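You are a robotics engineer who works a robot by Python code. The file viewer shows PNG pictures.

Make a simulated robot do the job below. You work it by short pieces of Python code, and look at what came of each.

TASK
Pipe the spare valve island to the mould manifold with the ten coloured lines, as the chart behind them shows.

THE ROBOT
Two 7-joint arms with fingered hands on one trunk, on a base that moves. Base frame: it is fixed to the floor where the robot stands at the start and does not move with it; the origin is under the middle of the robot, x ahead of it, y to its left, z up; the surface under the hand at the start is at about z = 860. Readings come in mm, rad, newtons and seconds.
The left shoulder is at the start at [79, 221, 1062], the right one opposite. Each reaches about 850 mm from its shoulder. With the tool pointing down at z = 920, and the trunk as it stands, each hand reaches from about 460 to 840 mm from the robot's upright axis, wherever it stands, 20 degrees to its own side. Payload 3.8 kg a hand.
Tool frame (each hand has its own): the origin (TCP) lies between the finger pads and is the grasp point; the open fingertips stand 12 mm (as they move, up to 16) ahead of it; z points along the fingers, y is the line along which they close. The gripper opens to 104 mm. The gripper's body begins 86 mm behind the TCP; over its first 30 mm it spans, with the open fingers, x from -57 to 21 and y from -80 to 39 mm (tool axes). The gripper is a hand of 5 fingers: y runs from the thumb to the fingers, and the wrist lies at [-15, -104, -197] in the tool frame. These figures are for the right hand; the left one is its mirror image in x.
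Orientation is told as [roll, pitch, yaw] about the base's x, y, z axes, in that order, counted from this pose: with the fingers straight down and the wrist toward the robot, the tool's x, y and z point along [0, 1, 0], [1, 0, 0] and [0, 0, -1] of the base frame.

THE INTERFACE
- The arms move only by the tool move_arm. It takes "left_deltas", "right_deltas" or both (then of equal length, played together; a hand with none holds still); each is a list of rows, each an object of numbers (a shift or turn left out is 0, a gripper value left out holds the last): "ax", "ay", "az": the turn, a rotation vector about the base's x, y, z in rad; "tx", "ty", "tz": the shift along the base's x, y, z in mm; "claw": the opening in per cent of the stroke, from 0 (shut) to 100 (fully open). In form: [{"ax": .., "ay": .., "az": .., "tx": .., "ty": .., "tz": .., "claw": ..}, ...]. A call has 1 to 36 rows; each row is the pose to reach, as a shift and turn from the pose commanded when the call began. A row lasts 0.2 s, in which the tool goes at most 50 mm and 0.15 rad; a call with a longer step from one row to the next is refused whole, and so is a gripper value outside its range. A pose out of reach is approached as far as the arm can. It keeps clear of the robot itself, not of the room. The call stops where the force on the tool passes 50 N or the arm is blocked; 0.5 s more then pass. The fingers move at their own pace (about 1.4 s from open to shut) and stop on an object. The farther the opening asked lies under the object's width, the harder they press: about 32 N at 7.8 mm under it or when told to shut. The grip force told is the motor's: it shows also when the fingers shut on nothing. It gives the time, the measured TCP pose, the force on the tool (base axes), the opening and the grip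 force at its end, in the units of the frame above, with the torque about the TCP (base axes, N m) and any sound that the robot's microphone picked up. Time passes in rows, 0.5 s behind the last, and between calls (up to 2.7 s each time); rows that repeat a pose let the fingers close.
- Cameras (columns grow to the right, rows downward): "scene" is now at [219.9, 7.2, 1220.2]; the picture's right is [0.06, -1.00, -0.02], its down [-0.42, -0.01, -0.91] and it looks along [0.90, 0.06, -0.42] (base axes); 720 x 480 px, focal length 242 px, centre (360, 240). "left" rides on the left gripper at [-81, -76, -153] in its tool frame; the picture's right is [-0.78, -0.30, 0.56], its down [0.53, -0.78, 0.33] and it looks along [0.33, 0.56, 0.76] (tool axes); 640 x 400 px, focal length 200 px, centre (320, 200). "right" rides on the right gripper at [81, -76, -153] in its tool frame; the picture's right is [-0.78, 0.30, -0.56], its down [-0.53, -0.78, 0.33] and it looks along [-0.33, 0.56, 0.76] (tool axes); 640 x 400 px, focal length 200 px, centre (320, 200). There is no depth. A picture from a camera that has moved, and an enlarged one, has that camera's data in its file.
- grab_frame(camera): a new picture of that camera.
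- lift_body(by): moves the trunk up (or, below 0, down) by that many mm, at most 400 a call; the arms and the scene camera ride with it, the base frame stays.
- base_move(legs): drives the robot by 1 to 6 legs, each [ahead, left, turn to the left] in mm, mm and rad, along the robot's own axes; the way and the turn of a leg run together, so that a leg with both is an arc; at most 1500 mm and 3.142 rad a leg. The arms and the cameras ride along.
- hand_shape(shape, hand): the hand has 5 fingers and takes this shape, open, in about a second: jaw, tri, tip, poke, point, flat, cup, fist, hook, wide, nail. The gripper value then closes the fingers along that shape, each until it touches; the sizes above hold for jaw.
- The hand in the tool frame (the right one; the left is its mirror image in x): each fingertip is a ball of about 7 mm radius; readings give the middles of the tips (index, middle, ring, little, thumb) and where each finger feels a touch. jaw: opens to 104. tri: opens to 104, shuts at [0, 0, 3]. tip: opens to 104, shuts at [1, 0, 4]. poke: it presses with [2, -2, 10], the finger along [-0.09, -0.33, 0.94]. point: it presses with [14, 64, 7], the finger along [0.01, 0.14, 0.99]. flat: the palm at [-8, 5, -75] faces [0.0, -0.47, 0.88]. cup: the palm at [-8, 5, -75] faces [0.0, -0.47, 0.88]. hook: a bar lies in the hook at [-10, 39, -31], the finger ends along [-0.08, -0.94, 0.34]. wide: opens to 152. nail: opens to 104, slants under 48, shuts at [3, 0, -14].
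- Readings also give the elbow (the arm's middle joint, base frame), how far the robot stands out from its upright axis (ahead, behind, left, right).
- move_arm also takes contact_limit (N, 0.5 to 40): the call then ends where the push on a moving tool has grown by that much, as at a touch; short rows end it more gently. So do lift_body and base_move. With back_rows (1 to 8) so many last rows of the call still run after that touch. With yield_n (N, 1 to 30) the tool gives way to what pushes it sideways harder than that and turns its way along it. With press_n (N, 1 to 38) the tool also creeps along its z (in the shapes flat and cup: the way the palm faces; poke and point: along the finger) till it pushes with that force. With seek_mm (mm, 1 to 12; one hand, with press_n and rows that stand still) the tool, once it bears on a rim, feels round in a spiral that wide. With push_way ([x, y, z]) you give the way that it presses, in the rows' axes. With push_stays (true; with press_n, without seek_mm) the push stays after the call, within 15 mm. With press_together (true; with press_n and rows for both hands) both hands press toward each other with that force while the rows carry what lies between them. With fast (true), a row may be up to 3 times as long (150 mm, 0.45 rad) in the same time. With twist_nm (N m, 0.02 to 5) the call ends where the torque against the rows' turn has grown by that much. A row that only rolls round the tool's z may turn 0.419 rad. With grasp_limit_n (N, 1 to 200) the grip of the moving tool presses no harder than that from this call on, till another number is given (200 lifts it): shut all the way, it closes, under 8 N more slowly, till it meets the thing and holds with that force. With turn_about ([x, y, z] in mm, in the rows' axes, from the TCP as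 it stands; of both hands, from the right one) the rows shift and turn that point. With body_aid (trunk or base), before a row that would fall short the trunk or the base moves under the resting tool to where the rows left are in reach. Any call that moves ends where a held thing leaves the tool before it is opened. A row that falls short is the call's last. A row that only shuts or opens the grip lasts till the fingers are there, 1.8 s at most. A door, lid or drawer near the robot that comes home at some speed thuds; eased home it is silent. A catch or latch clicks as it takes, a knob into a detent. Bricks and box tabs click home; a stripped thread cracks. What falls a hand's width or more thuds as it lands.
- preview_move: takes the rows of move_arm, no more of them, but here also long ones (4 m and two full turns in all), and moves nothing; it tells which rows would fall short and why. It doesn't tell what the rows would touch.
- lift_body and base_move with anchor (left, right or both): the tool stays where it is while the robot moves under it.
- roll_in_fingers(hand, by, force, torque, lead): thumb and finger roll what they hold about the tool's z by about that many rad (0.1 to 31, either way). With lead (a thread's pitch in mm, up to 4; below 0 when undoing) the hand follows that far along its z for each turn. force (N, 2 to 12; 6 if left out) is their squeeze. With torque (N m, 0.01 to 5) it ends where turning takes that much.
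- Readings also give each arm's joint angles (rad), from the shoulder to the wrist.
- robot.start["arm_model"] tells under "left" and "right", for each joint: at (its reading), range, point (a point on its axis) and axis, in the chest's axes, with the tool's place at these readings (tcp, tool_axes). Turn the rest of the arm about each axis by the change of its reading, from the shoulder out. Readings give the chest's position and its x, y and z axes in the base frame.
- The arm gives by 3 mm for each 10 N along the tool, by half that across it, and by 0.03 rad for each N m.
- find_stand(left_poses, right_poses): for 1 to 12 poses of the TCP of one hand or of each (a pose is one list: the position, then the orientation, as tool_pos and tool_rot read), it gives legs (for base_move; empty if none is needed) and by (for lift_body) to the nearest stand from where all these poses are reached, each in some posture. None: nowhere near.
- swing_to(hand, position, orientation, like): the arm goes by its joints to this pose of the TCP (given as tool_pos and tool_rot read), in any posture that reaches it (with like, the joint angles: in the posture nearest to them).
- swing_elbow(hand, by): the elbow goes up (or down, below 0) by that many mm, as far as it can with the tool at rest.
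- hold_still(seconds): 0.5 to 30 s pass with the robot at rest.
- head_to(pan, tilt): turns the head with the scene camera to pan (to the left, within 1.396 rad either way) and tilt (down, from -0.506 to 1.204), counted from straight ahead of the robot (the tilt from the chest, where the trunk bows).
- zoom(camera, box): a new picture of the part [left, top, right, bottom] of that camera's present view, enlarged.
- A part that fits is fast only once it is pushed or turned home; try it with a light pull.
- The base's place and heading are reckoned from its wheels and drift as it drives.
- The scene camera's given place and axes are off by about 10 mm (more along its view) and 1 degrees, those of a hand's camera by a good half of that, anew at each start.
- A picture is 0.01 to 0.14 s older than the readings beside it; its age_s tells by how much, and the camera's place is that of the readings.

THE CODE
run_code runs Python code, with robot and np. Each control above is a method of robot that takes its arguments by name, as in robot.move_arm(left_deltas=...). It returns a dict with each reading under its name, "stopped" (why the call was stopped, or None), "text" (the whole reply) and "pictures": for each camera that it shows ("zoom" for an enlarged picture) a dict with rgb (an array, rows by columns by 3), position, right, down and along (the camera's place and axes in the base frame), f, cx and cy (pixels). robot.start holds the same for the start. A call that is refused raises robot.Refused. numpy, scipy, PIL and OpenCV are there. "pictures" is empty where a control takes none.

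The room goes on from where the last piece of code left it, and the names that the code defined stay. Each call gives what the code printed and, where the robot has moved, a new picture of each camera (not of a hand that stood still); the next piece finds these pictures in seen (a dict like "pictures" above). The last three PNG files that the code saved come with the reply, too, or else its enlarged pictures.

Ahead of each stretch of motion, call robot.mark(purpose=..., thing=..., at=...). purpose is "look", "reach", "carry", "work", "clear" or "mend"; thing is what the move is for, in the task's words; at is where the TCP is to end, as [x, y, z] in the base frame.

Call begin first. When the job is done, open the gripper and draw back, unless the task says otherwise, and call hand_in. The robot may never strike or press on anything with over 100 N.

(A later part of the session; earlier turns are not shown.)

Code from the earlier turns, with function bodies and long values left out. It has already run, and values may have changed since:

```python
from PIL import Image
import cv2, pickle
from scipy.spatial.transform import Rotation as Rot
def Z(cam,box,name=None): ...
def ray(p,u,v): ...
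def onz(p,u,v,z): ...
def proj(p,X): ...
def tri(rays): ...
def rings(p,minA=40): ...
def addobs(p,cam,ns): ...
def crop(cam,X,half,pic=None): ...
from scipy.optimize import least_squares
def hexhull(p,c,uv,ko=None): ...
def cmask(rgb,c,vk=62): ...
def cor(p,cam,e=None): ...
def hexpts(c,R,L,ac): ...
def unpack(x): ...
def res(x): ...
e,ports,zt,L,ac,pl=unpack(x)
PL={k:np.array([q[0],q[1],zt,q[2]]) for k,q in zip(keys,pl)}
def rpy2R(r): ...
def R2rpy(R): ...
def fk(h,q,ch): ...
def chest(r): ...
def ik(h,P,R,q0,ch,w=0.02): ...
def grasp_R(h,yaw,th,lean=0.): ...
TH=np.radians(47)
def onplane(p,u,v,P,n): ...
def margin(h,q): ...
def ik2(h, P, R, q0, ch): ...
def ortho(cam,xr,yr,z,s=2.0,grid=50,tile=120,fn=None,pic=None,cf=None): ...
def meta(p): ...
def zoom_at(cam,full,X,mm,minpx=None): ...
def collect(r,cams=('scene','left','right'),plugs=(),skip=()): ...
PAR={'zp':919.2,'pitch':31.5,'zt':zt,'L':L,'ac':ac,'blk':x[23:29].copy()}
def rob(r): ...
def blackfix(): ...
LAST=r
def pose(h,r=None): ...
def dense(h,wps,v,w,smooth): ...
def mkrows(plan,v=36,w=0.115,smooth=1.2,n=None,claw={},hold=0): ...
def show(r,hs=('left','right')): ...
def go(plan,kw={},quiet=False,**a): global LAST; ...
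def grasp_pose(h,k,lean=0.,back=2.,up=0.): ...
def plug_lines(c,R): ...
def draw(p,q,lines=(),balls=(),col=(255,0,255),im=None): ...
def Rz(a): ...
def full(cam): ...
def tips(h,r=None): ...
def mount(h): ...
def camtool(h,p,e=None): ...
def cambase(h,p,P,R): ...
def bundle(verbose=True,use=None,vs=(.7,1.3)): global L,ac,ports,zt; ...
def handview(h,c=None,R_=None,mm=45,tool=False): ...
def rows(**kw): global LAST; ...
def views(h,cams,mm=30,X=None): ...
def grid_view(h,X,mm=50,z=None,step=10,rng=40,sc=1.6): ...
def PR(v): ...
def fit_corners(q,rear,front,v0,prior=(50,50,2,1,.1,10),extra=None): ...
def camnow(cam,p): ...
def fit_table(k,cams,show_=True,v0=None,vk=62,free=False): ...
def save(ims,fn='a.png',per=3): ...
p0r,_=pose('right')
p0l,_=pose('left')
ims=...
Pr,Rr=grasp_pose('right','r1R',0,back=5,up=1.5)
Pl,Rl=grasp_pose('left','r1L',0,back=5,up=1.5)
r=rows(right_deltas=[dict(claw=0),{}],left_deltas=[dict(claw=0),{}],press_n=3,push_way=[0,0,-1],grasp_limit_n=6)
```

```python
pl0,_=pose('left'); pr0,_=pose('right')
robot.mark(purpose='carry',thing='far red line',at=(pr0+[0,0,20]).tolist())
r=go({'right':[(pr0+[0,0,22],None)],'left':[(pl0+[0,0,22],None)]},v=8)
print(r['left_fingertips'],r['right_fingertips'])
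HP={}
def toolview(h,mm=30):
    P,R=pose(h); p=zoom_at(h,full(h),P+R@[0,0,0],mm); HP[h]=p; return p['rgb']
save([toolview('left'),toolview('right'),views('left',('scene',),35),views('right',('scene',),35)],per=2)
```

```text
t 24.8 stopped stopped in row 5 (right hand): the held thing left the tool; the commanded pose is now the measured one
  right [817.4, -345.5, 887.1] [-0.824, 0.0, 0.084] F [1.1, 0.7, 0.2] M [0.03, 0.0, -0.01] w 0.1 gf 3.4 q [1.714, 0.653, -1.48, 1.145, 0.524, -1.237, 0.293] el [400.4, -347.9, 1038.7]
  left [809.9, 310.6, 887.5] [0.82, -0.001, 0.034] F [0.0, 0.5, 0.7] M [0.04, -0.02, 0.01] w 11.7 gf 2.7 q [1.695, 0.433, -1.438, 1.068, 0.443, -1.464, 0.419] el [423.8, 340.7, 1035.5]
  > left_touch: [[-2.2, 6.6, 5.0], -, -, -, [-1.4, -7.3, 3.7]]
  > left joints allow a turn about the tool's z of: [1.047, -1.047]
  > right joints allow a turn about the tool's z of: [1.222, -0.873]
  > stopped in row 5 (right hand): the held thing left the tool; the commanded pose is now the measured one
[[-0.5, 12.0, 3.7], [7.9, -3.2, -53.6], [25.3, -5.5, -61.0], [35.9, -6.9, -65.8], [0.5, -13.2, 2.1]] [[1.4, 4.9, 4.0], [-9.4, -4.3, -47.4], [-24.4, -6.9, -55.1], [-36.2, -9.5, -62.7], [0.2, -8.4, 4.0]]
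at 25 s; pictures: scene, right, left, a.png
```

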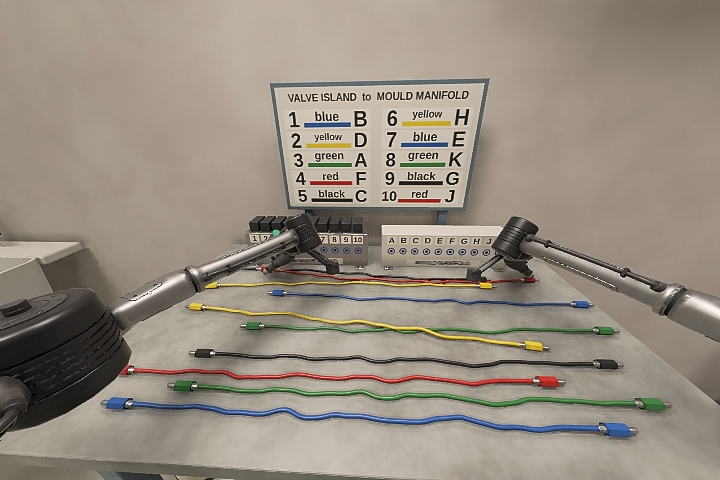

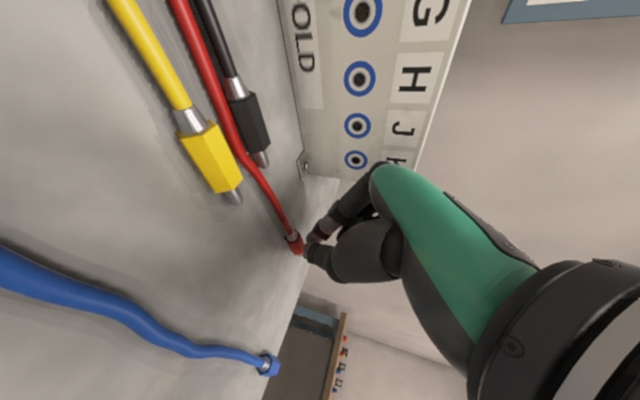

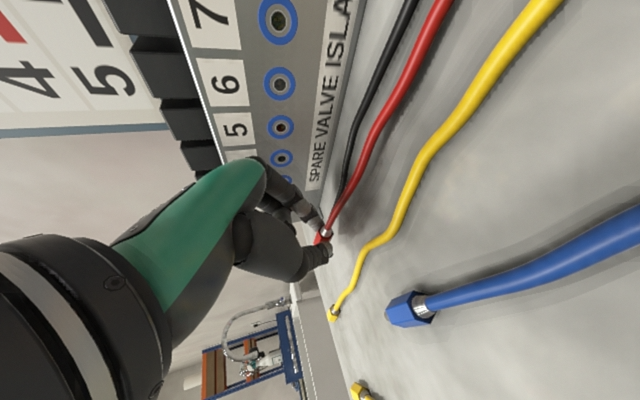

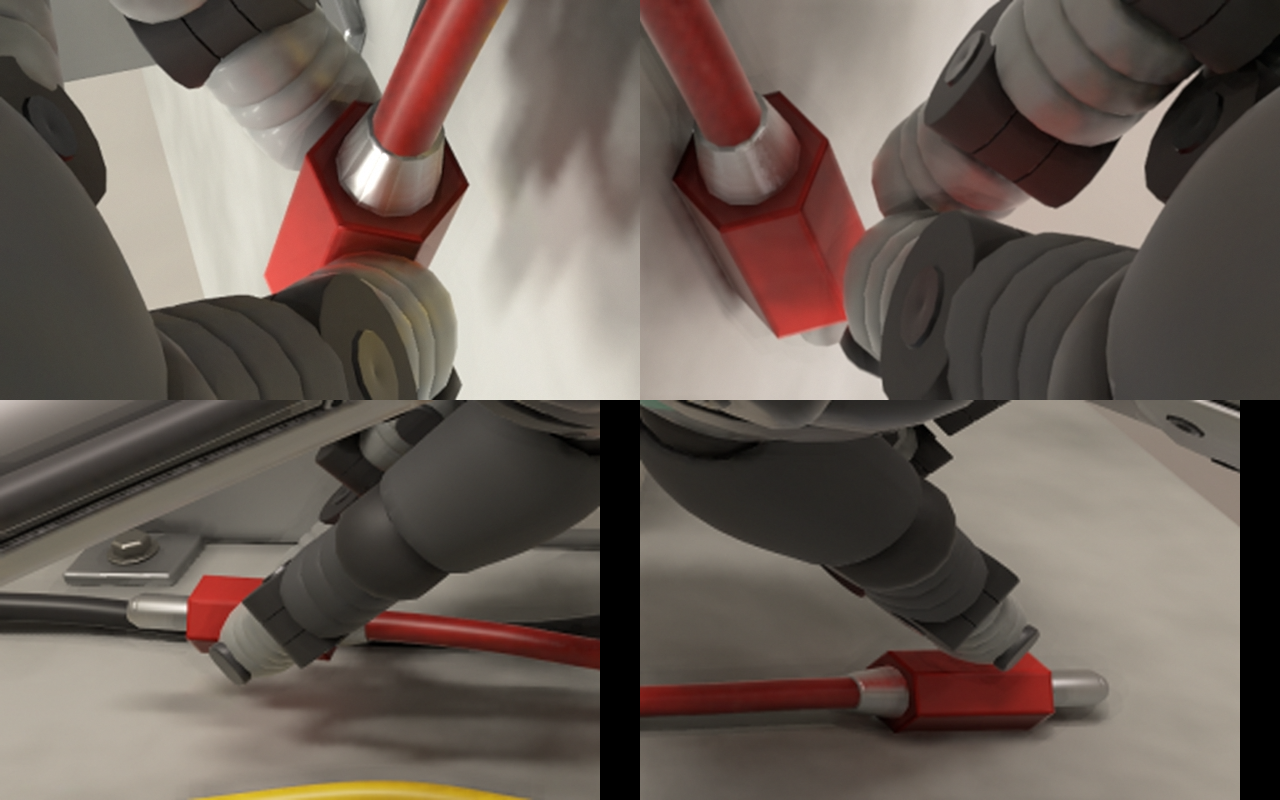

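```python
def Gframe(h):
    # columns: stem, left, up expressed in tool axes (for the nominal grip)
    return grasp_R(h,0,TH).T
def camG(h,p):
    q=camtool(h,p); G=Gframe(h); q['position']=G.T@q['position']
    for a in ('right','down','along'): q[a]=G.T@q[a]
    return q
qg=camG('left',HP['left'])
v,er=fit_corners(qg,[(353,99),(305,153),(335,224),(420,243),(468,184)],[(264,275)],np.array([7.5,0,-4,0,0,0.]),prior=(1,20,20,.3,.3,10)); print(v[:3],np.degrees(v[3:]),er)
G=Gframe('left'); print('tips',np.array(r['left_fingertips'])[[0,4]]@G,'touch',np.array([[-2.2, 6.6, 5.0],[-1.4, -7.3, 3.7]])@G)
Image.fromarray(draw(HP['left'],qg,plug_lines(v[:3],PR(v)),[(x,7.2) for x in np.array(r['left_fingertips'])[[0,4]]@G])).save('a.png')
vv,im=fit_table('r1R',('right','scene')); PL['r1R']=np.r_[vv[:2],zt,vv[3]]; save(im,'b.png')
```

```text
[ 5.3  -0.23 -4.31] [-0.85 -2.61 -5.82] 0.9368614626198607
tips [[  2.37 -12.    -2.89]
 [  1.88  13.2   -1.07]] touch [[ 2.16 -6.6  -5.02]
 [ 1.75  7.3  -3.55]]
r1R ['right', 'scene'] [ 815.6 -353.6  867.3] [-84.6   0.1   0. ] moved [-2.8  1.3] rms [0.47, 0.47]
at 25 s; pictures: a.png, b.png
```

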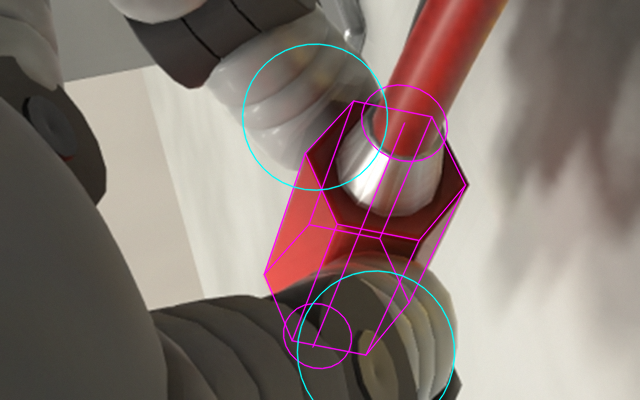

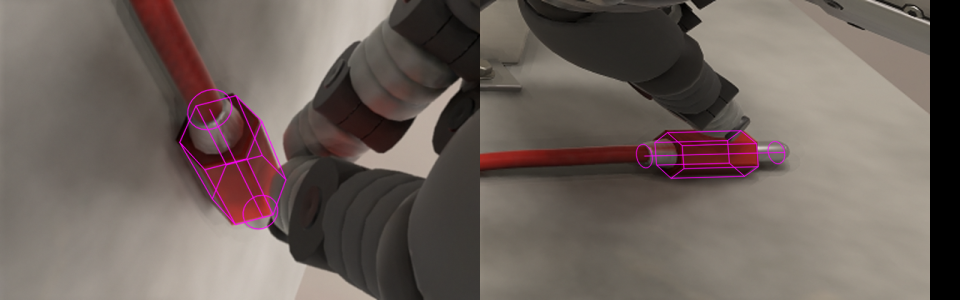

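```python
Pr,Rr=grasp_pose('right','r1R',0,back=4,up=0.5)
robot.mark(purpose='mend',thing='right plug of the far red line',at=Pr.tolist())
r=go({'right':[(Pr+[0,0,12],Rr),(Pr,Rr)]},v=7,claw={'right':18})
r=rows(right_deltas=[{},{},dict(claw=0),{}],press_n=4,push_way=[0,0,-1],grasp_limit_n=3); show(r)
print(r['left_fingertips'],r['right_fingertips'])
save([toolview('left'),toolview('right')],per=2)
```

```text
t 26.7 stopped None
  right [816.4, -347.7, 870.3] [-0.822, 0.001, 0.095] F [-0.5, -0.8, -0.5] M [0.01, 0.02, -0.04] w 18.9 gf 0.0 q [1.684, 0.667, -1.484, 1.159, 0.506, -1.215, 0.314] el [397.4, -355.4, 1033.4]
  > left_touch: [[-2.5, 7.0, 4.6], -, -, -, [-1.9, -7.2, 3.8]]
  > right joints allow a turn about the tool's z of: [1.222, -0.873]
t 28.3 stopped None
  left [809.4, 310.8, 887.9] [0.819, 0.0, 0.034] F [0.1, -0.6, 0.2] M [0.0, 0.03, -0.03] w 11.4 gf 3.3 q [1.695, 0.431, -1.436, 1.068, 0.443, -1.464, 0.419] el [423.8, 340.7, 1035.5]
  right [817.7, -347.5, 869.9] [-0.824, -0.005, 0.096] F [1.8, 0.5, 4.1] M [0.0, -0.11, 0.04] w 10.6 gf 2.8 q [1.682, 0.665, -1.484, 1.161, 0.499, -1.211, 0.319] el [396.2, -354.0, 1029.4]
  > left_mean force: [-0.05, -0.23, -0.06]
  > left_touch: [[-1.1, 7.1, 5.4], -, -, -, [-1.5, -6.9, 3.8]]
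  > right_mean force: [0.51, 0.19, 3.65]
  > right_touch: [[2.5, 13.1, 10.2], -, -, -, [1.0, -7.5, 4.0]]
  > right joints allow a turn about the tool's z of: [1.222, -0.873]
[[-0.5, 12.0, 3.7], [8.3, -3.4, -52.5], [25.3, -5.5, -61.0], [37.6, -7.4, -67.2], [-0.6, -12.8, 3.0]] [[-0.5, 14.2, 5.3], [-7.9, -4.1, -52.0], [-24.8, -6.8, -59.9], [-36.7, -8.0, -66.1], [0.1, -13.7, 3.0]]
at 28 s; pictures: scene, right, a.png
```

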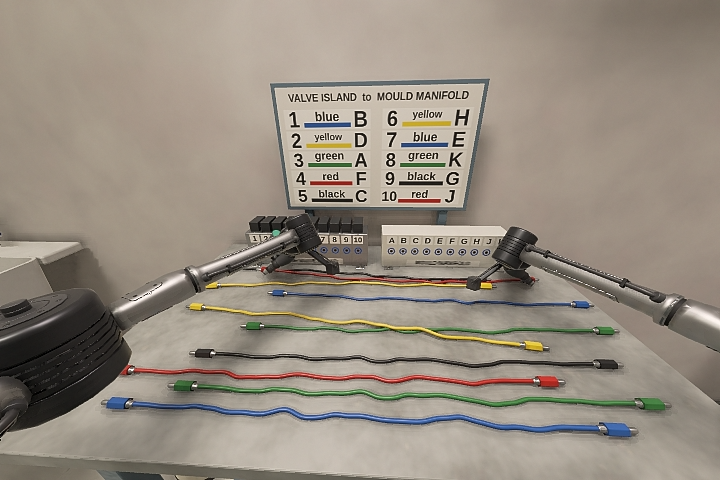

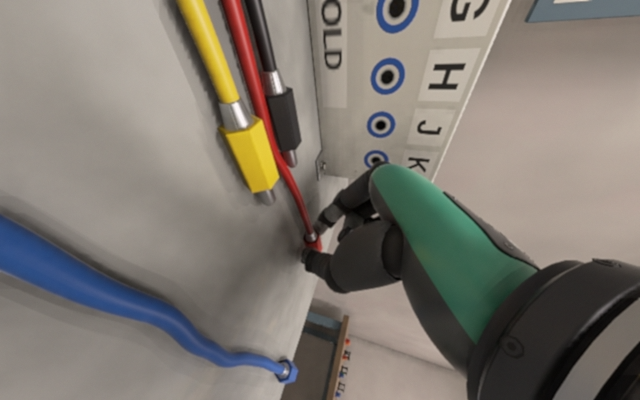

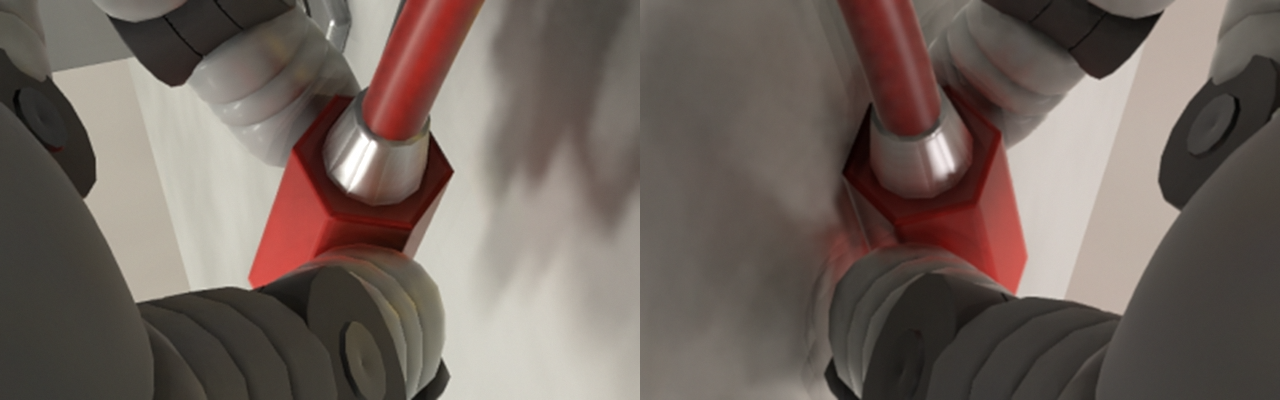

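```python
BOX={'left':[281,212,361,262],'right':[279,212,359,262]}
def toolview(h):
    p=Z(h,BOX[h]); HP[h]=p; return p['rgb']
pr0,_=pose('right')
robot.mark(purpose='carry',thing='far red line',at=(pr0+[0,0,18]).tolist())
r=go({'right':[(pr0+[0,0,20],None)]},v=6)
print(r['left_fingertips'],r['right_fingertips'])
save([toolview('left'),toolview('right'),views('left',('scene',),35),views('right',('scene',),35)],per=2)
```

```text
t 30.0 stopped None
  right [817.9, -348.4, 888.2] [-0.821, -0.001, 0.096] F [-0.1, 0.7, -0.8] M [-0.03, 0.0, 0.02] w 10.7 gf 3.3 q [1.705, 0.67, -1.464, 1.168, 0.518, -1.237, 0.284] el [396.4, -351.2, 1038.5]
  > left_touch: [[-1.2, 6.9, 5.2], -, -, -, [-1.9, -7.0, 3.6]]
  > right_touch: [[1.0, 8.2, 5.7], -, -, -, [2.3, -7.4, 4.9]]
  > right joints allow a turn about the tool's z of: [1.222, -0.873]
[[-0.5, 12.0, 3.7], [8.3, -3.4, -52.5], [25.3, -5.5, -61.0], [37.6, -7.4, -67.2], [-0.6, -12.8, 3.0]] [[0.7, 12.8, 4.0], [-7.9, -4.1, -52.0], [-24.9, -5.6, -59.8], [-36.7, -8.0, -66.1], [0.1, -13.7, 3.0]]
at 30 s; pictures: scene, right, a.png
```

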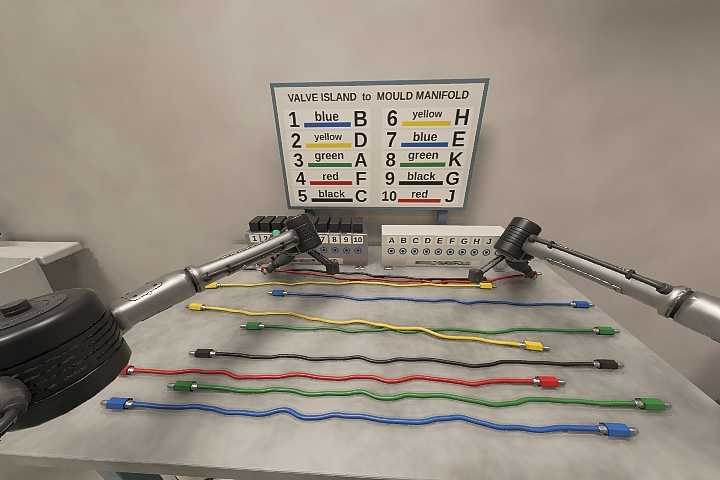

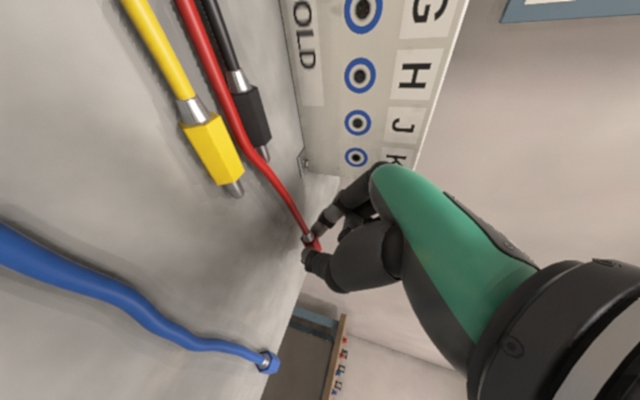

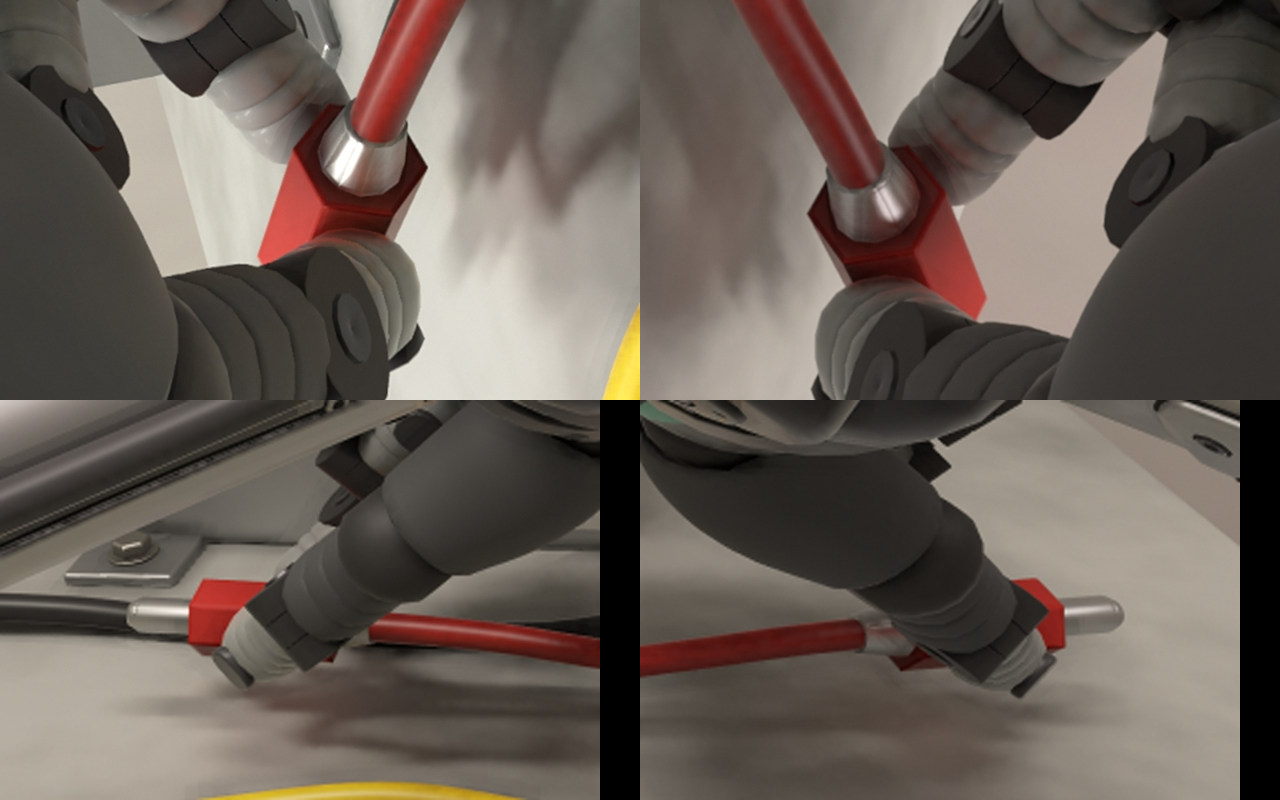

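```python
from scipy.ndimage import map_coordinates
from scipy.optimize import minimize
DIM=dict(L=25.1,ac=15.1,r1=5.1,r2=3.6,fl=7.8,rs=3.5,sl=14.6)
def segdist(o,P,A,B):
    # distance between sight lines o->P (stopping 1.2 mm short of P) and the segment AB
    D=P-o; n=np.linalg.norm(D,axis=1,keepdims=True); d=D/n; best=np.full(len(P),1e9)
    for t in np.linspace(0,1,7):
        Q=A+(B-A)*t; s=np.clip((Q-o)@d.T,0,n[:,0]-1.2); best=np.minimum(best,np.linalg.norm(o+d*s[:,None]-Q,axis=1))
    return best
def samples(v,o,caps=(),D=None):
    D=D or DIM; R=PR(v); oc=R.T@(o-v[:3]); Lh=D['L']/2; a=np.arange(7)*np.pi/3; V=np.stack([0*a,np.cos(a),np.sin(a)],1)*D['ac']/2
    nf=np.stack([0*a[:6],np.cos(a[:6]+np.pi/6),np.sin(a[:6]+np.pi/6)],1); af=D['ac']*.433; vis=nf@oc>af; vr=oc[0]<-Lh; vf=oc[0]>Lh
    P=[];T=[];K=[]; ex=np.array([1.,0,0])
    def add(A,B,n,k):
        for t in (np.arange(n)+.5)/n: P.append(A+(B-A)*t);T.append((B-A)/np.linalg.norm(B-A));K.append(k)
    for i in range(6):
        if vis[i] or vr: add(V[i]-Lh*ex,V[i+1]-Lh*ex,5,0 if vis[i]!=vr else 1)
        if vis[i] or vf: add(V[i]+Lh*ex,V[i+1]+Lh*ex,5,0 if vis[i]!=vf else 1)
        if vis[i] or vis[i-1]: add(V[i]-Lh*ex,V[i]+Lh*ex,10,0 if vis[i]!=vis[i-1] else 1)
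    e=np.array([0,oc[1],oc[2]]); e/=np.linalg.norm(e); s=np.cross(ex,e)
    for sg in (-1,1):
        add(Lh*ex+sg*s*D['rs'],(Lh+D['sl']-3)*ex+sg*s*D['rs'],7,2)
    for t in np.linspace(-1.2,1.2,9):
        rd=e*np.cos(t)+s*np.sin(t); tg=-e*np.sin(t)+s*np.cos(t)
        if vr: P.append(-Lh*ex+rd*D['r1']);T.append(tg);K.append(3)
        P.append(-(Lh+D['fl'])*ex+rd*(D['r2']-.3));T.append(tg);K.append(3)
    cb=(Lh+D['sl']-D['rs'])*ex; w=oc-cb; w/=np.linalg.norm(w); u=ex-w*(w@ex); u/=np.linalg.norm(u); s2=np.cross(w,u)
    for t in np.linspace(-1,1,5): P.append(cb+D['rs']*1.06*(u*np.cos(t)+s2*np.sin(t)));T.append(-u*np.sin(t)+s2*np.cos(t));K.append(2)
    P,T,K=np.array(P),np.array(T),np.array(K); ok=np.ones(len(P),bool)
    ok&=(K==3)|(segdist(oc,P,-(Lh+D['fl'])*ex,-(Lh+24)*ex)>3.8)&(segdist(oc,P,-(Lh+3)*ex,-(Lh+D['fl']-2)*ex)>4.4)
    # hidden by the hexagon itself
    N=np.vstack([nf,ex,-ex]); dd=np.r_[[af+.15]*6,Lh+.15,Lh+.15]; ts=np.linspace(.5,40,50); d=(oc-P); d/=np.linalg.norm(d,axis=1,keepdims=True)
    ins=(((P[:,None]+d[:,None]*ts[None,:,None])@N.T)<dd).all(2).any(1); ok&=~(ins&(K==2))
    Pw=v[:3]+P@R.T
    for A,B,rad in caps: ok&=segdist(o,Pw,A,B)>rad
    return P[ok],T[ok],K[ok]
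def fcaps(h,P,R,w=12.8):
    m=np.array([1 if h=='right' else -1,1,1]); c=[((0,w,3.8),(2,w+10,-11),6.2),((2,w+10,-11),(5,w+20,-36),9),((5,w+20,-36),(10,32,-80),10),
       ((0,-w-.5,3),(0,-w-8,-8),7),((0,-w-11,-12),(3,-44,-45),11.5),((3,-42,-50),(10,-42,-90),21),((-9,5,-33),(-10,33,-30),9),((-26,3,-38),(-28,33,-32),9),((-15,0,-90),(-15,-100,-195),38)]
    return [(P+R@(np.array(A)*m),P+R@(np.array(B)*m),r_) for A,B,r_ in c]
def prep(p,sig):
    lab=cv2.cvtColor(p['rgb'],cv2.COLOR_RGB2LAB).astype(np.float32); lab[...,0]=np.sqrt(lab[...,0]+4)*20
    g=cv2.GaussianBlur(lab,(0,0),sig); return cv2.Sobel(g,cv2.CV_32F,1,0)/8*sig*2.5,cv2.Sobel(g,cv2.CV_32F,0,1)/8*sig*2.5
def gresp(G,uv,n):
    sh=uv.shape[:-1]; m=(uv.reshape(-1,1,2)-.5).astype(np.float32); n=n.reshape(-1,2); out=[]
    for i in range(0,len(m),30000):
        gx=cv2.remap(G[0],m[i:i+30000],None,cv2.INTER_LINEAR)[:,0]; gy=cv2.remap(G[1],m[i:i+30000],None,cv2.INTER_LINEAR)[:,0]; nn=n[i:i+30000]
        a=np.linalg.norm(gx*nn[:,:1]+gy*nn[:,1:],axis=1); b=np.linalg.norm(-gx*nn[:,1:]+gy*nn[:,:1],axis=1); out.append(np.maximum(a-1.0*b,0))
    return np.concatenate(out).reshape(sh)
def pn(q,V,P,T):
    V=np.atleast_2d(V); R=Rot.from_euler('ZYX',V[:,3:6]).as_matrix(); X=V[:,None,:3]+np.einsum('kij,nj->kni',R,P)
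    uv=proj(q,X); t=proj(q,X+.1*np.einsum('kij,nj->kni',R,T))-uv; t/=np.linalg.norm(t,axis=-1,keepdims=True)
    return uv,np.stack([-t[...,1],t[...,0]],-1)
RNG=np.random.default_rng(0)
def edgefit(vs,v0,sd,caps=(),search=True,pri=None,D=None):
    # vs: list of (picture, camera)
    v0=np.array(v0,float); sd=np.array(sd,float); v=v0.copy(); pri=pri or (lambda V:(V-v0)/sd)
    sc=[q['f']/((v0[:3]-q['position'])@q['along']) for p,q in vs]
    if search:
        mu=v0.copy(); Cv=np.diag(sd**2)
        for it,sig in enumerate((.9,.9,.7,.7,.5,.5,.35,.35,.25,.25)):
            V=RNG.multivariate_normal(mu,Cv,900 if it<2 else 400); V[0]=mu; S=-0.6*(pri(V)**2).sum(1)
            for (p,q),s in zip(vs,sc):
                P,T,K=samples(mu,q['position'],caps,D)
                if len(P)<4: continue
                g=gresp(prep(p,max(sig*s,1)),*pn(q,V,P,T)); S+=(np.tanh(g/22)*np.where(K==1,.6,1)).sum(1)
            E=V[np.argsort(-S)[:30]]; mu=E[:12].mean(0); Cv=np.cov(E.T)*1.3+0.1*Cv
        v=mu
    for rngmm in (.9,.6,.45):
        dat=[]
        for (p,q),s in zip(vs,sc):
            P,T,K=samples(v,q['position'],caps,D)
            if len(P)<4: continue
            uv,n=pn(q,v,P,T); uv,n=uv[0],n[0]; ts=np.linspace(-1,1,25)*max(rngmm*s,2.5)
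            g=gresp(prep(p,max(.15*s,1)),uv[:,None]+n[:,None]*ts[None,:,None],np.repeat(n[:,None],25,1)); j=g.argmax(1); gm=g.max(1)
            ok=(gm>6)&(j>0)&(j<24); dat.append((q,P[ok],(uv+n*ts[j][:,None])[ok],n[ok],np.tanh(gm[ok]/25)/max(.22*s,.9),len(P)))
        def f(x):
            R=PR(x); r=[]
            for q,P,tg,n,w,_ in dat:
                e=((proj(q,x[:3]+P@R.T)-tg)*n).sum(1)*w; r.append(e/np.sqrt(1+e*e/2.5))
            return np.r_[np.concatenate(r),pri(x[None])[0]]
        s_=least_squares(f,v,x_scale=sd); v=s_.x
    cov=np.linalg.inv(s_.jac.T@s_.jac)
    return v,cov,[(len(d[1]),d[5]) for d in dat]
def overlay(p,q,v,caps=(),size=None):
    im=p['rgb'].copy(); P,T,K=samples(v,q['position'],caps)
    for u in proj(q,v[:3]+P@PR(v).T): cv2.circle(im,tuple(np.round((u-.5)*16).astype(int)),22,(0,255,255),-1,cv2.LINE_AA,4)
    return im if size is None else cv2.resize(im,size,interpolation=cv2.INTER_AREA)
def tipof(v): return v[:3]+PR(v)[:,0]*(DIM['L']/2+DIM['sl'])
ims=[]
for k in ('b2R','g2L'):
    p=zoom_at('scene',full('scene'),PL[k][:3],30,minpx=20); q=camnow('scene',p)
    v,cov,nn=edgefit([(p,q)],np.r_[PL[k],0,0],[2,2,.2,.04,.005,.02]); print(k,v[:3],np.degrees(v[3:]),PL[k][:2],nn); ims.append(overlay(p,q,v))
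save(ims,per=2)
```

```text
b2R [ 480.33 -276.9   867.25] [-89.64  -0.08  -0.19] [ 480.07 -278.06] [(90, 110)]
g2L [504.44 319.56 867.27] [91.34 -0.09  0.98] [504.37 320.18] [(89, 111)]
at 30 s; pictures: a.png
```

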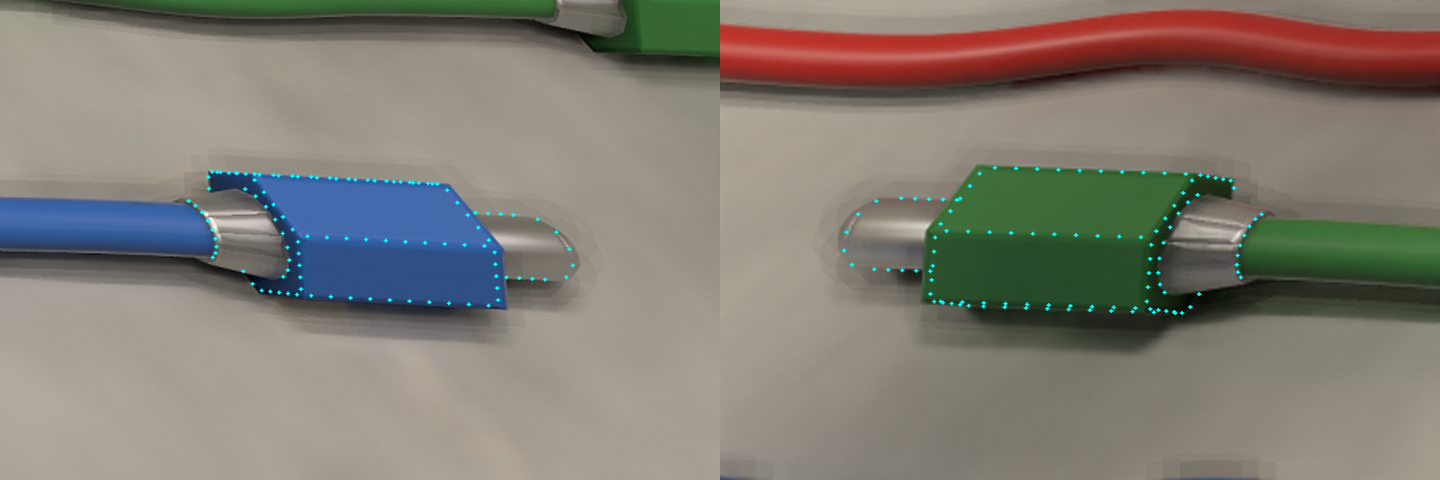

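```python
cal=[]
for k in ('b2R','g2L','b2L','g2R','y2R'):
    p=zoom_at('scene',full('scene'),PL[k][:3],30,minpx=20); cal.append((k,p,camnow('scene',p),prep(p,2.0)))
for cam,k in (('right','y1R'),('left','b1L')):
    p=zoom_at(cam,full(cam),PL[k][:3],30); cal.append((k,p,camnow(cam,p),prep(p,2.5)))
vv={k:edgefit([(p,q)],np.r_[PL[k],0,0],[2,2,.4,.04,.005,.02])[0] for k,p,q,G in cal}
def dscore(D):
    S=0
    for k,p,q,G in cal:
        P,T,K=samples(vv[k],q['position'],(),D); S+=np.tanh(gresp(G,*pn(q,vv[k],P,T))/40).mean()
    return S
for it in range(3):
    for key in DIM:
        c=DIM[key]+np.arange(-1.2,1.21,.15); sc_=[dscore({**DIM,key:x}) for x in c]; DIM[key]=round(float(c[np.argmax(sc_)]),2)
    vv={k:edgefit([(p,q)],vv[k],[2,2,.4,.04,.005,.02],search=False)[0] for k,p,q,G in cal}
    print(DIM,dscore(DIM))
for k in vv: print(k,vv[k][:3]-PL[k][:3])
save([overlay(p,q,vv[k],size=(640,400)) for k,p,q,G in (cal[0],cal[-2])],per=2)
```

```text
{'L': 25.25, 'ac': 15.4, 'r1': 4.95, 'r2': 3.45, 'fl': 7.65, 'rs': 3.5, 'sl': 15.2} 4.057300504463302
{'L': 25.4, 'ac': 15.4, 'r1': 4.95, 'r2': 3.45, 'fl': 7.65, 'rs': 3.35, 'sl': 15.2} 4.154445672290091
{'L': 25.7, 'ac': 15.4, 'r1': 4.95, 'r2': 3.45, 'fl': 7.65, 'rs': 3.35, 'sl': 14.45} 4.3469541147833795
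b2R [-0.25  1.33  0.68]
g2L [-0.34 -0.6   0.63]
b2L [-0.28 -0.84  0.65]
g2R [-0.38  1.45  0.68]
y2R [-0.08  0.92  0.31]
y1R [0.31 3.73 0.81]
b1L [ 0.84 -0.35  0.3 ]
at 30 s; pictures: a.png
```

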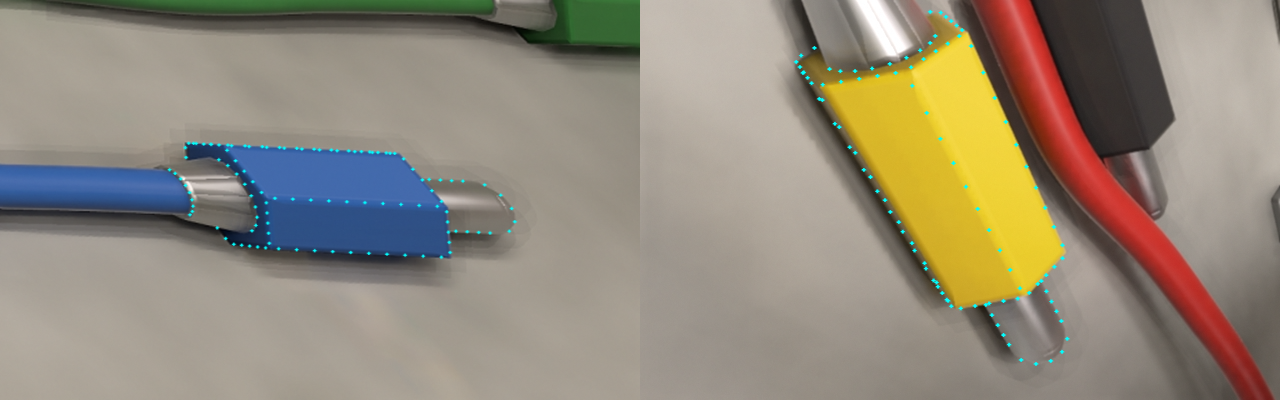

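```python
best=None
for Lc,acc in ((25.7,15.4),(26,15.4),(26,15.7),(26,16),(26.3,16.17)):
    D={**DIM,'L':Lc,'ac':acc,'sl':14.6,'rs':3.45,'r1':5.05,'fl':7.8,'r2':3.5}
    vv={k:edgefit([(p,q)],np.r_[vv[k][:2],zt,vv[k][3],0,0],[2,2,.05 if k not in('y1R','b1L') else .7,.04,.005,.02],search=False,D=D)[0] for k,p,q,G in cal}
    s=dscore(D); print(Lc,acc,s,[round(vv[k][2]-zt,2) for k in vv])
    if best is None or s>best[0]: best=(s,D)
DIM=best[1]; print(DIM)
def toG(h,v):
    P,R=pose(h); G=R@Gframe(h); return np.r_[G.T@(v[:3]-P),Rot.from_matrix(G.T@PR(v)).as_euler('ZYX')]
def fromG(h,g,PRt=None):
    P,R=PRt or pose(h); G=R@Gframe(h); return np.r_[P+G@g[:3],Rot.from_matrix(G@PR(g)).as_euler('ZYX')]
HELD={'left':np.array([6,0,-4.3,0,0,0.]),'right':np.array([6,0,-4.3,0,0,0.])}
def fit_held(h,cams=('scene',),sd=(2,.8,1.5,.08,.15,.12),g0=None):
    P,R=pose(h); v0=fromG(h,HELD[h] if g0 is None else np.array(g0,float)); G=R@Gframe(h)
    p=Z(h,BOX[h]); vs=[(p,cambase(h,p,P,R))]
    for c in cams:
        p=zoom_at(c,full(c),v0[:3],32,minpx=16)
        if p is not None: vs.append((p,camnow(c,p)))
    caps=fcaps(h,P,R); sd=np.array(sd)
    def pri(V): d=V-v0; return np.hstack([d[:,:3]@G,d[:,3:]])/sd
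    v,cov,nn=edgefit(vs[:1],v0,[1.5,1.5,sd[2],*sd[3:]],caps,pri=pri)
    g=toG(h,v); print(h,'own cam: G',g[:3].round(1),np.degrees(g[3:]).round(1),nn,'tip',tipof(v).round(1),'axis',np.degrees(v[3:5]).round(1))
    return v,g,vs,caps
ims=[]
for h in ('left','right'):
    v,g,vs,caps=fit_held(h); HELD[h]=g; ims+=[overlay(p,q,v,caps,(640,400)) for p,q in vs]
save(ims,per=2)
```

```text
25.7 15.4 4.294273929672286 [np.float64(0.0), np.float64(0.0), np.float64(0.0), np.float64(0.0), np.float64(0.01), np.float64(0.28), np.float64(0.29)]
26 15.4 4.339926390852595 [np.float64(0.0), np.float64(0.0), np.float64(0.0), np.float64(0.0), np.float64(0.0), np.float64(-0.11), np.float64(0.15)]
26 15.7 4.292751088524502 [np.float64(-0.0), np.float64(-0.0), np.float64(-0.0), np.float64(-0.0), np.float64(0.0), np.float64(-0.2), np.float64(-0.59)]
26 16 4.0415900134688485 [np.float64(-0.0), np.float64(-0.0), np.float64(-0.0), np.float64(-0.0), np.float64(-0.0), np.float64(-0.56), np.float64(-1.41)]
26.3 16.17 3.7554752091896955 [np.float64(-0.0), np.float64(-0.0), np.float64(-0.0), np.float64(-0.0), np.float64(-0.0), np.float64(-1.17), np.float64(-2.04)]
{'L': 26, 'ac': 15.4, 'r1': 5.05, 'r2': 3.5, 'fl': 7.8, 'rs': 3.45, 'sl': 14.6}
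left own cam: G [ 5.9 -0.2 -4.7] [ 1.1 -3.5 -9.5] [(64, 71)] tip [808.3 344.  884.8] axis [93.1 -3.7]
right own cam: G [ 6.2 -0.2 -5. ] [-1.2 -4.5  7.6] [(63, 70)] tip [ 820.3 -382.   885.4] axis [-85.7  -4.5]
at 30 s; pictures: a.png
```

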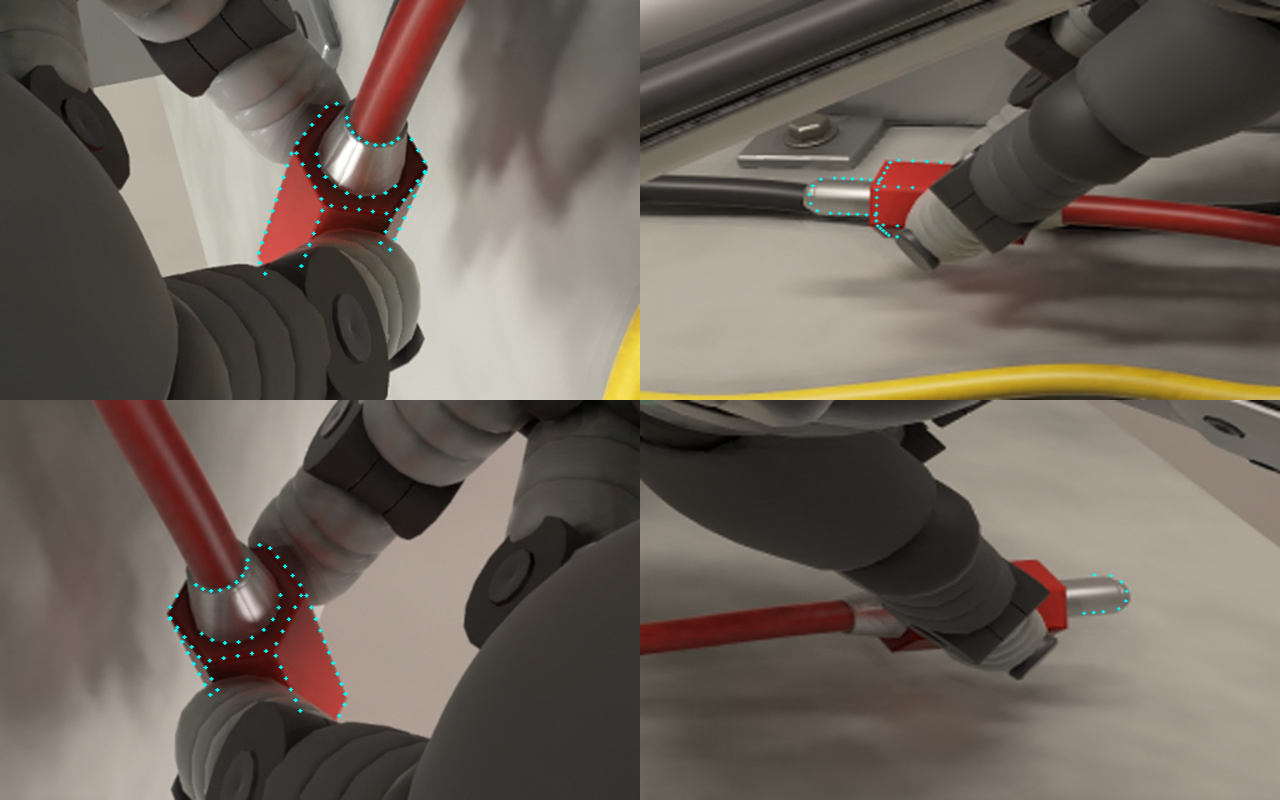

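```python
def port_axis(n):
    a=PAR['blk'][2 if n.isdigit() else 5]; return a
def at_port(h,n,gap,g=None,lean=0.,corr=True,port=None):
    # tool pose that puts the stem tip `gap` mm before the port face, the plug along the port's axis
    g=HELD[h] if g is None else g; a=port_axis(n); port=ports[n] if port is None else port
    dy,dp=(np.clip(g[3],-.2,.2),np.clip(g[4],-.17,.12)) if corr else (0,0)
    G=Rot.from_euler('ZYX',[a,0,np.radians(lean)*(1 if h=='right' else -1)]).as_matrix()@Rot.from_euler('ZYX',[dy,dp,0]).as_matrix().T
    tip=port-gap*np.array([np.cos(a),np.sin(a),0])
    return tip-G@tipof(g),G@Gframe(h).T
def gR(h,deg,th=None,lean=0): return grasp_R(h,np.radians(deg),TH if th is None else np.radians(th),np.radians(lean))
Pl,Rl=at_port('left','10',10); Pr,Rr=at_port('right','J',10); print(Pl,Pr)
robot.mark(purpose='carry',thing='far red line to ports 10 and J',at=Pr.tolist())
r=go({'left':[([790,275,925],gR('left',68)),([755,160,945],gR('left',24)),([795,88,935],gR('left',2)),(Pl,Rl)],
      'right':[([802,-338,925],gR('right',-64)),([762,-295,945],gR('right',-22)),([800,-270,935],gR('right',-2)),(Pr,Rr)]},v=28,w=0.11,smooth=2)
ims=[]
for h in ('left','right'):
    v,g,vs,caps=fit_held(h); HELD[h]=g; ims+=[overlay(p,q,v,caps,(640,400)) for p,q in vs]
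save(ims,per=2)
```

```text
[833.39  80.39 915.45] [ 836.52 -267.77  915.8 ]
t 31.2 stopped stopped in row 4 (left hand): the held thing left the tool; the commanded pose is now the measured one
  left [802.9, 294.1, 903.5] [0.825, 0.002, -0.148] F [0.6, -0.1, -0.3] M [-0.03, 0.0, 0.04] w 0.0 gf 3.1 q [1.691, 0.546, -1.408, 1.29, 0.461, -1.426, 0.337] el [412.2, 373.7, 1035.9]
  right [810.6, -342.3, 903.5] [-0.819, 0.004, 0.268] F [-0.2, 0.6, 0.2] M [-0.01, 0.02, -0.07] w 10.7 gf 3.5 q [1.705, 0.794, -1.428, 1.335, 0.574, -1.155, 0.161] el [378.8, -381.0, 1040.0]
  > right_touch: [[2.1, 8.2, 5.4], -, -, -, [1.0, -6.8, 4.5]]
  > left joints allow a turn about the tool's z of: [1.222, -1.396]
  > right joints allow a turn about the tool's z of: [1.745, -1.047]
  > stopped in row 4 (left hand): the held thing left the tool; the commanded pose is now the measured one
left own cam: G [ 6.6  0.4 -5.9] [  0.1   0.  -21.7] [(24, 68)] tip [807.4 328.1 897.7] axis [81.7 -0.2]
right own cam: G [ 6.5 -0.2 -5.1] [-2.3 -6.8  8.8] [(56, 70)] tip [ 818.3 -375.3  901.7] axis [-77.   -6.8]
at 31 s; pictures: scene, right, left, a.png
```

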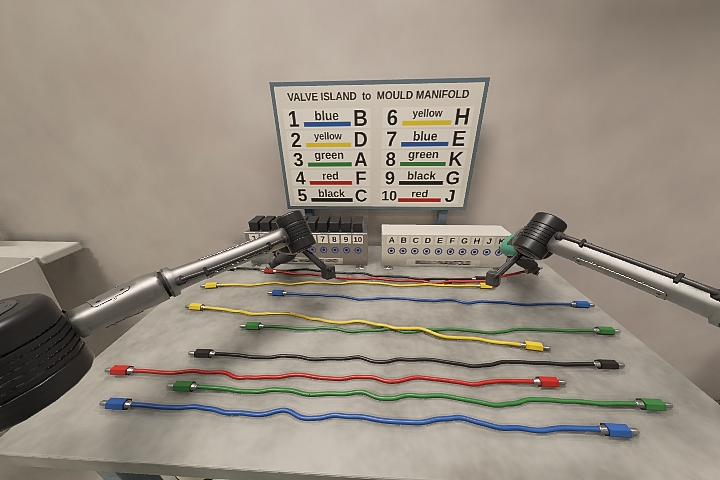

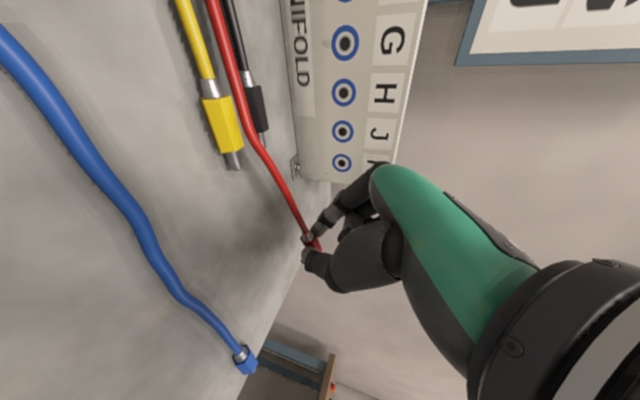

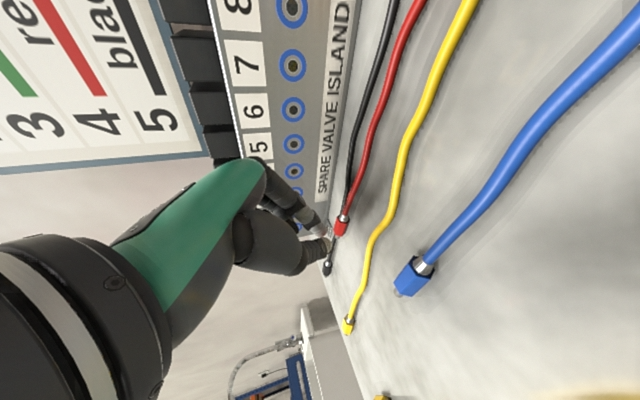

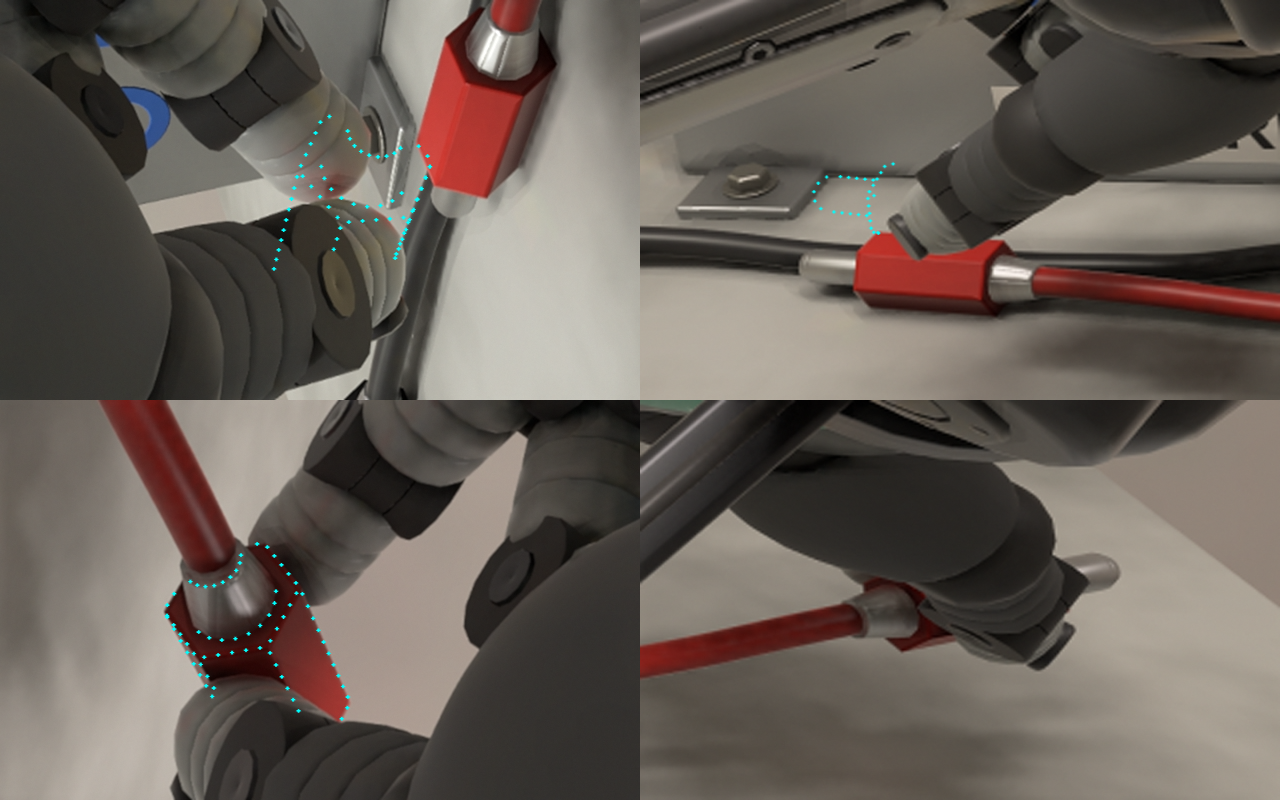

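```python
def locate(k,cams,sd=(4,4,.4,.1,.01,.03),guess=None,hands=('left','right'),mm=42,upd=True):
    v0=np.r_[PL[k],0,0] if guess is None else np.r_[guess[0],guess[1],zt,np.radians(guess[2]),0,0]
    caps=sum([fcaps(h,*pose(h),w=max(LAST[h+'_grip_width'],0)/2+7.3) for h in hands],[]); vs=[]
    for c in cams:
        p=zoom_at(c,full(c),v0[:3],mm,minpx=18)
        if p is not None: vs.append((p,camnow(c,p)))
    v,cov,nn=edgefit(vs,v0,sd,caps)
    print(k,v[:3].round(1),np.degrees(v[3:]).round(1),'moved',(v[:2]-v0[:2]).round(1),nn)
    if upd: PL[k]=np.r_[v[:2],zt,v[3]]
    return v,vs,[overlay(p,q,v,caps,(560,350)) for p,q in vs]
v,vs,ims=locate('r1L',('left','scene'),guess=(822,313,86))
p,q=vs[0]; im=ims[0]
def tablegrid(p,q,v,z=None,size=None):
    # lines 10, 20, 30 mm to each side of the plug's axis, at tube height, with a cross line at the ferrule
    im=p['rgb'].copy(); R=Rz(v[3]); c=np.r_[v[:2],zt-3.5 if z is None else z]
    for y in (-30,-20,-10,10,20,30): im=draw(p,q,[c+np.array([[-50,y,0],[10,y,0]])@R.T],col=(0,255,255) if abs(y)==10 else (255,0,255),im=im)
    im=draw(p,q,[c+np.array([[-18.5,-30,0],[-18.5,30,0]])@R.T],col=(0,255,0),im=im)
    return im if size is None else cv2.resize(im,size,interpolation=cv2.INTER_AREA)
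ims2=[]
for c in ('left','scene'):
    p=zoom_at(c,full(c),v[:3]-PR(v)[:,0]*18,55,minpx=18); ims2.append(tablegrid(p,camnow(c,p),v,size=(560,350)))
save(ims+ims2,per=2)
```

```text
r1L [828.5 320.1 865.8] [85.2  0.1 -0.7] moved [6.5 7.1] [(89, 103), (60, 73)]
at 31 s; pictures: a.png
```

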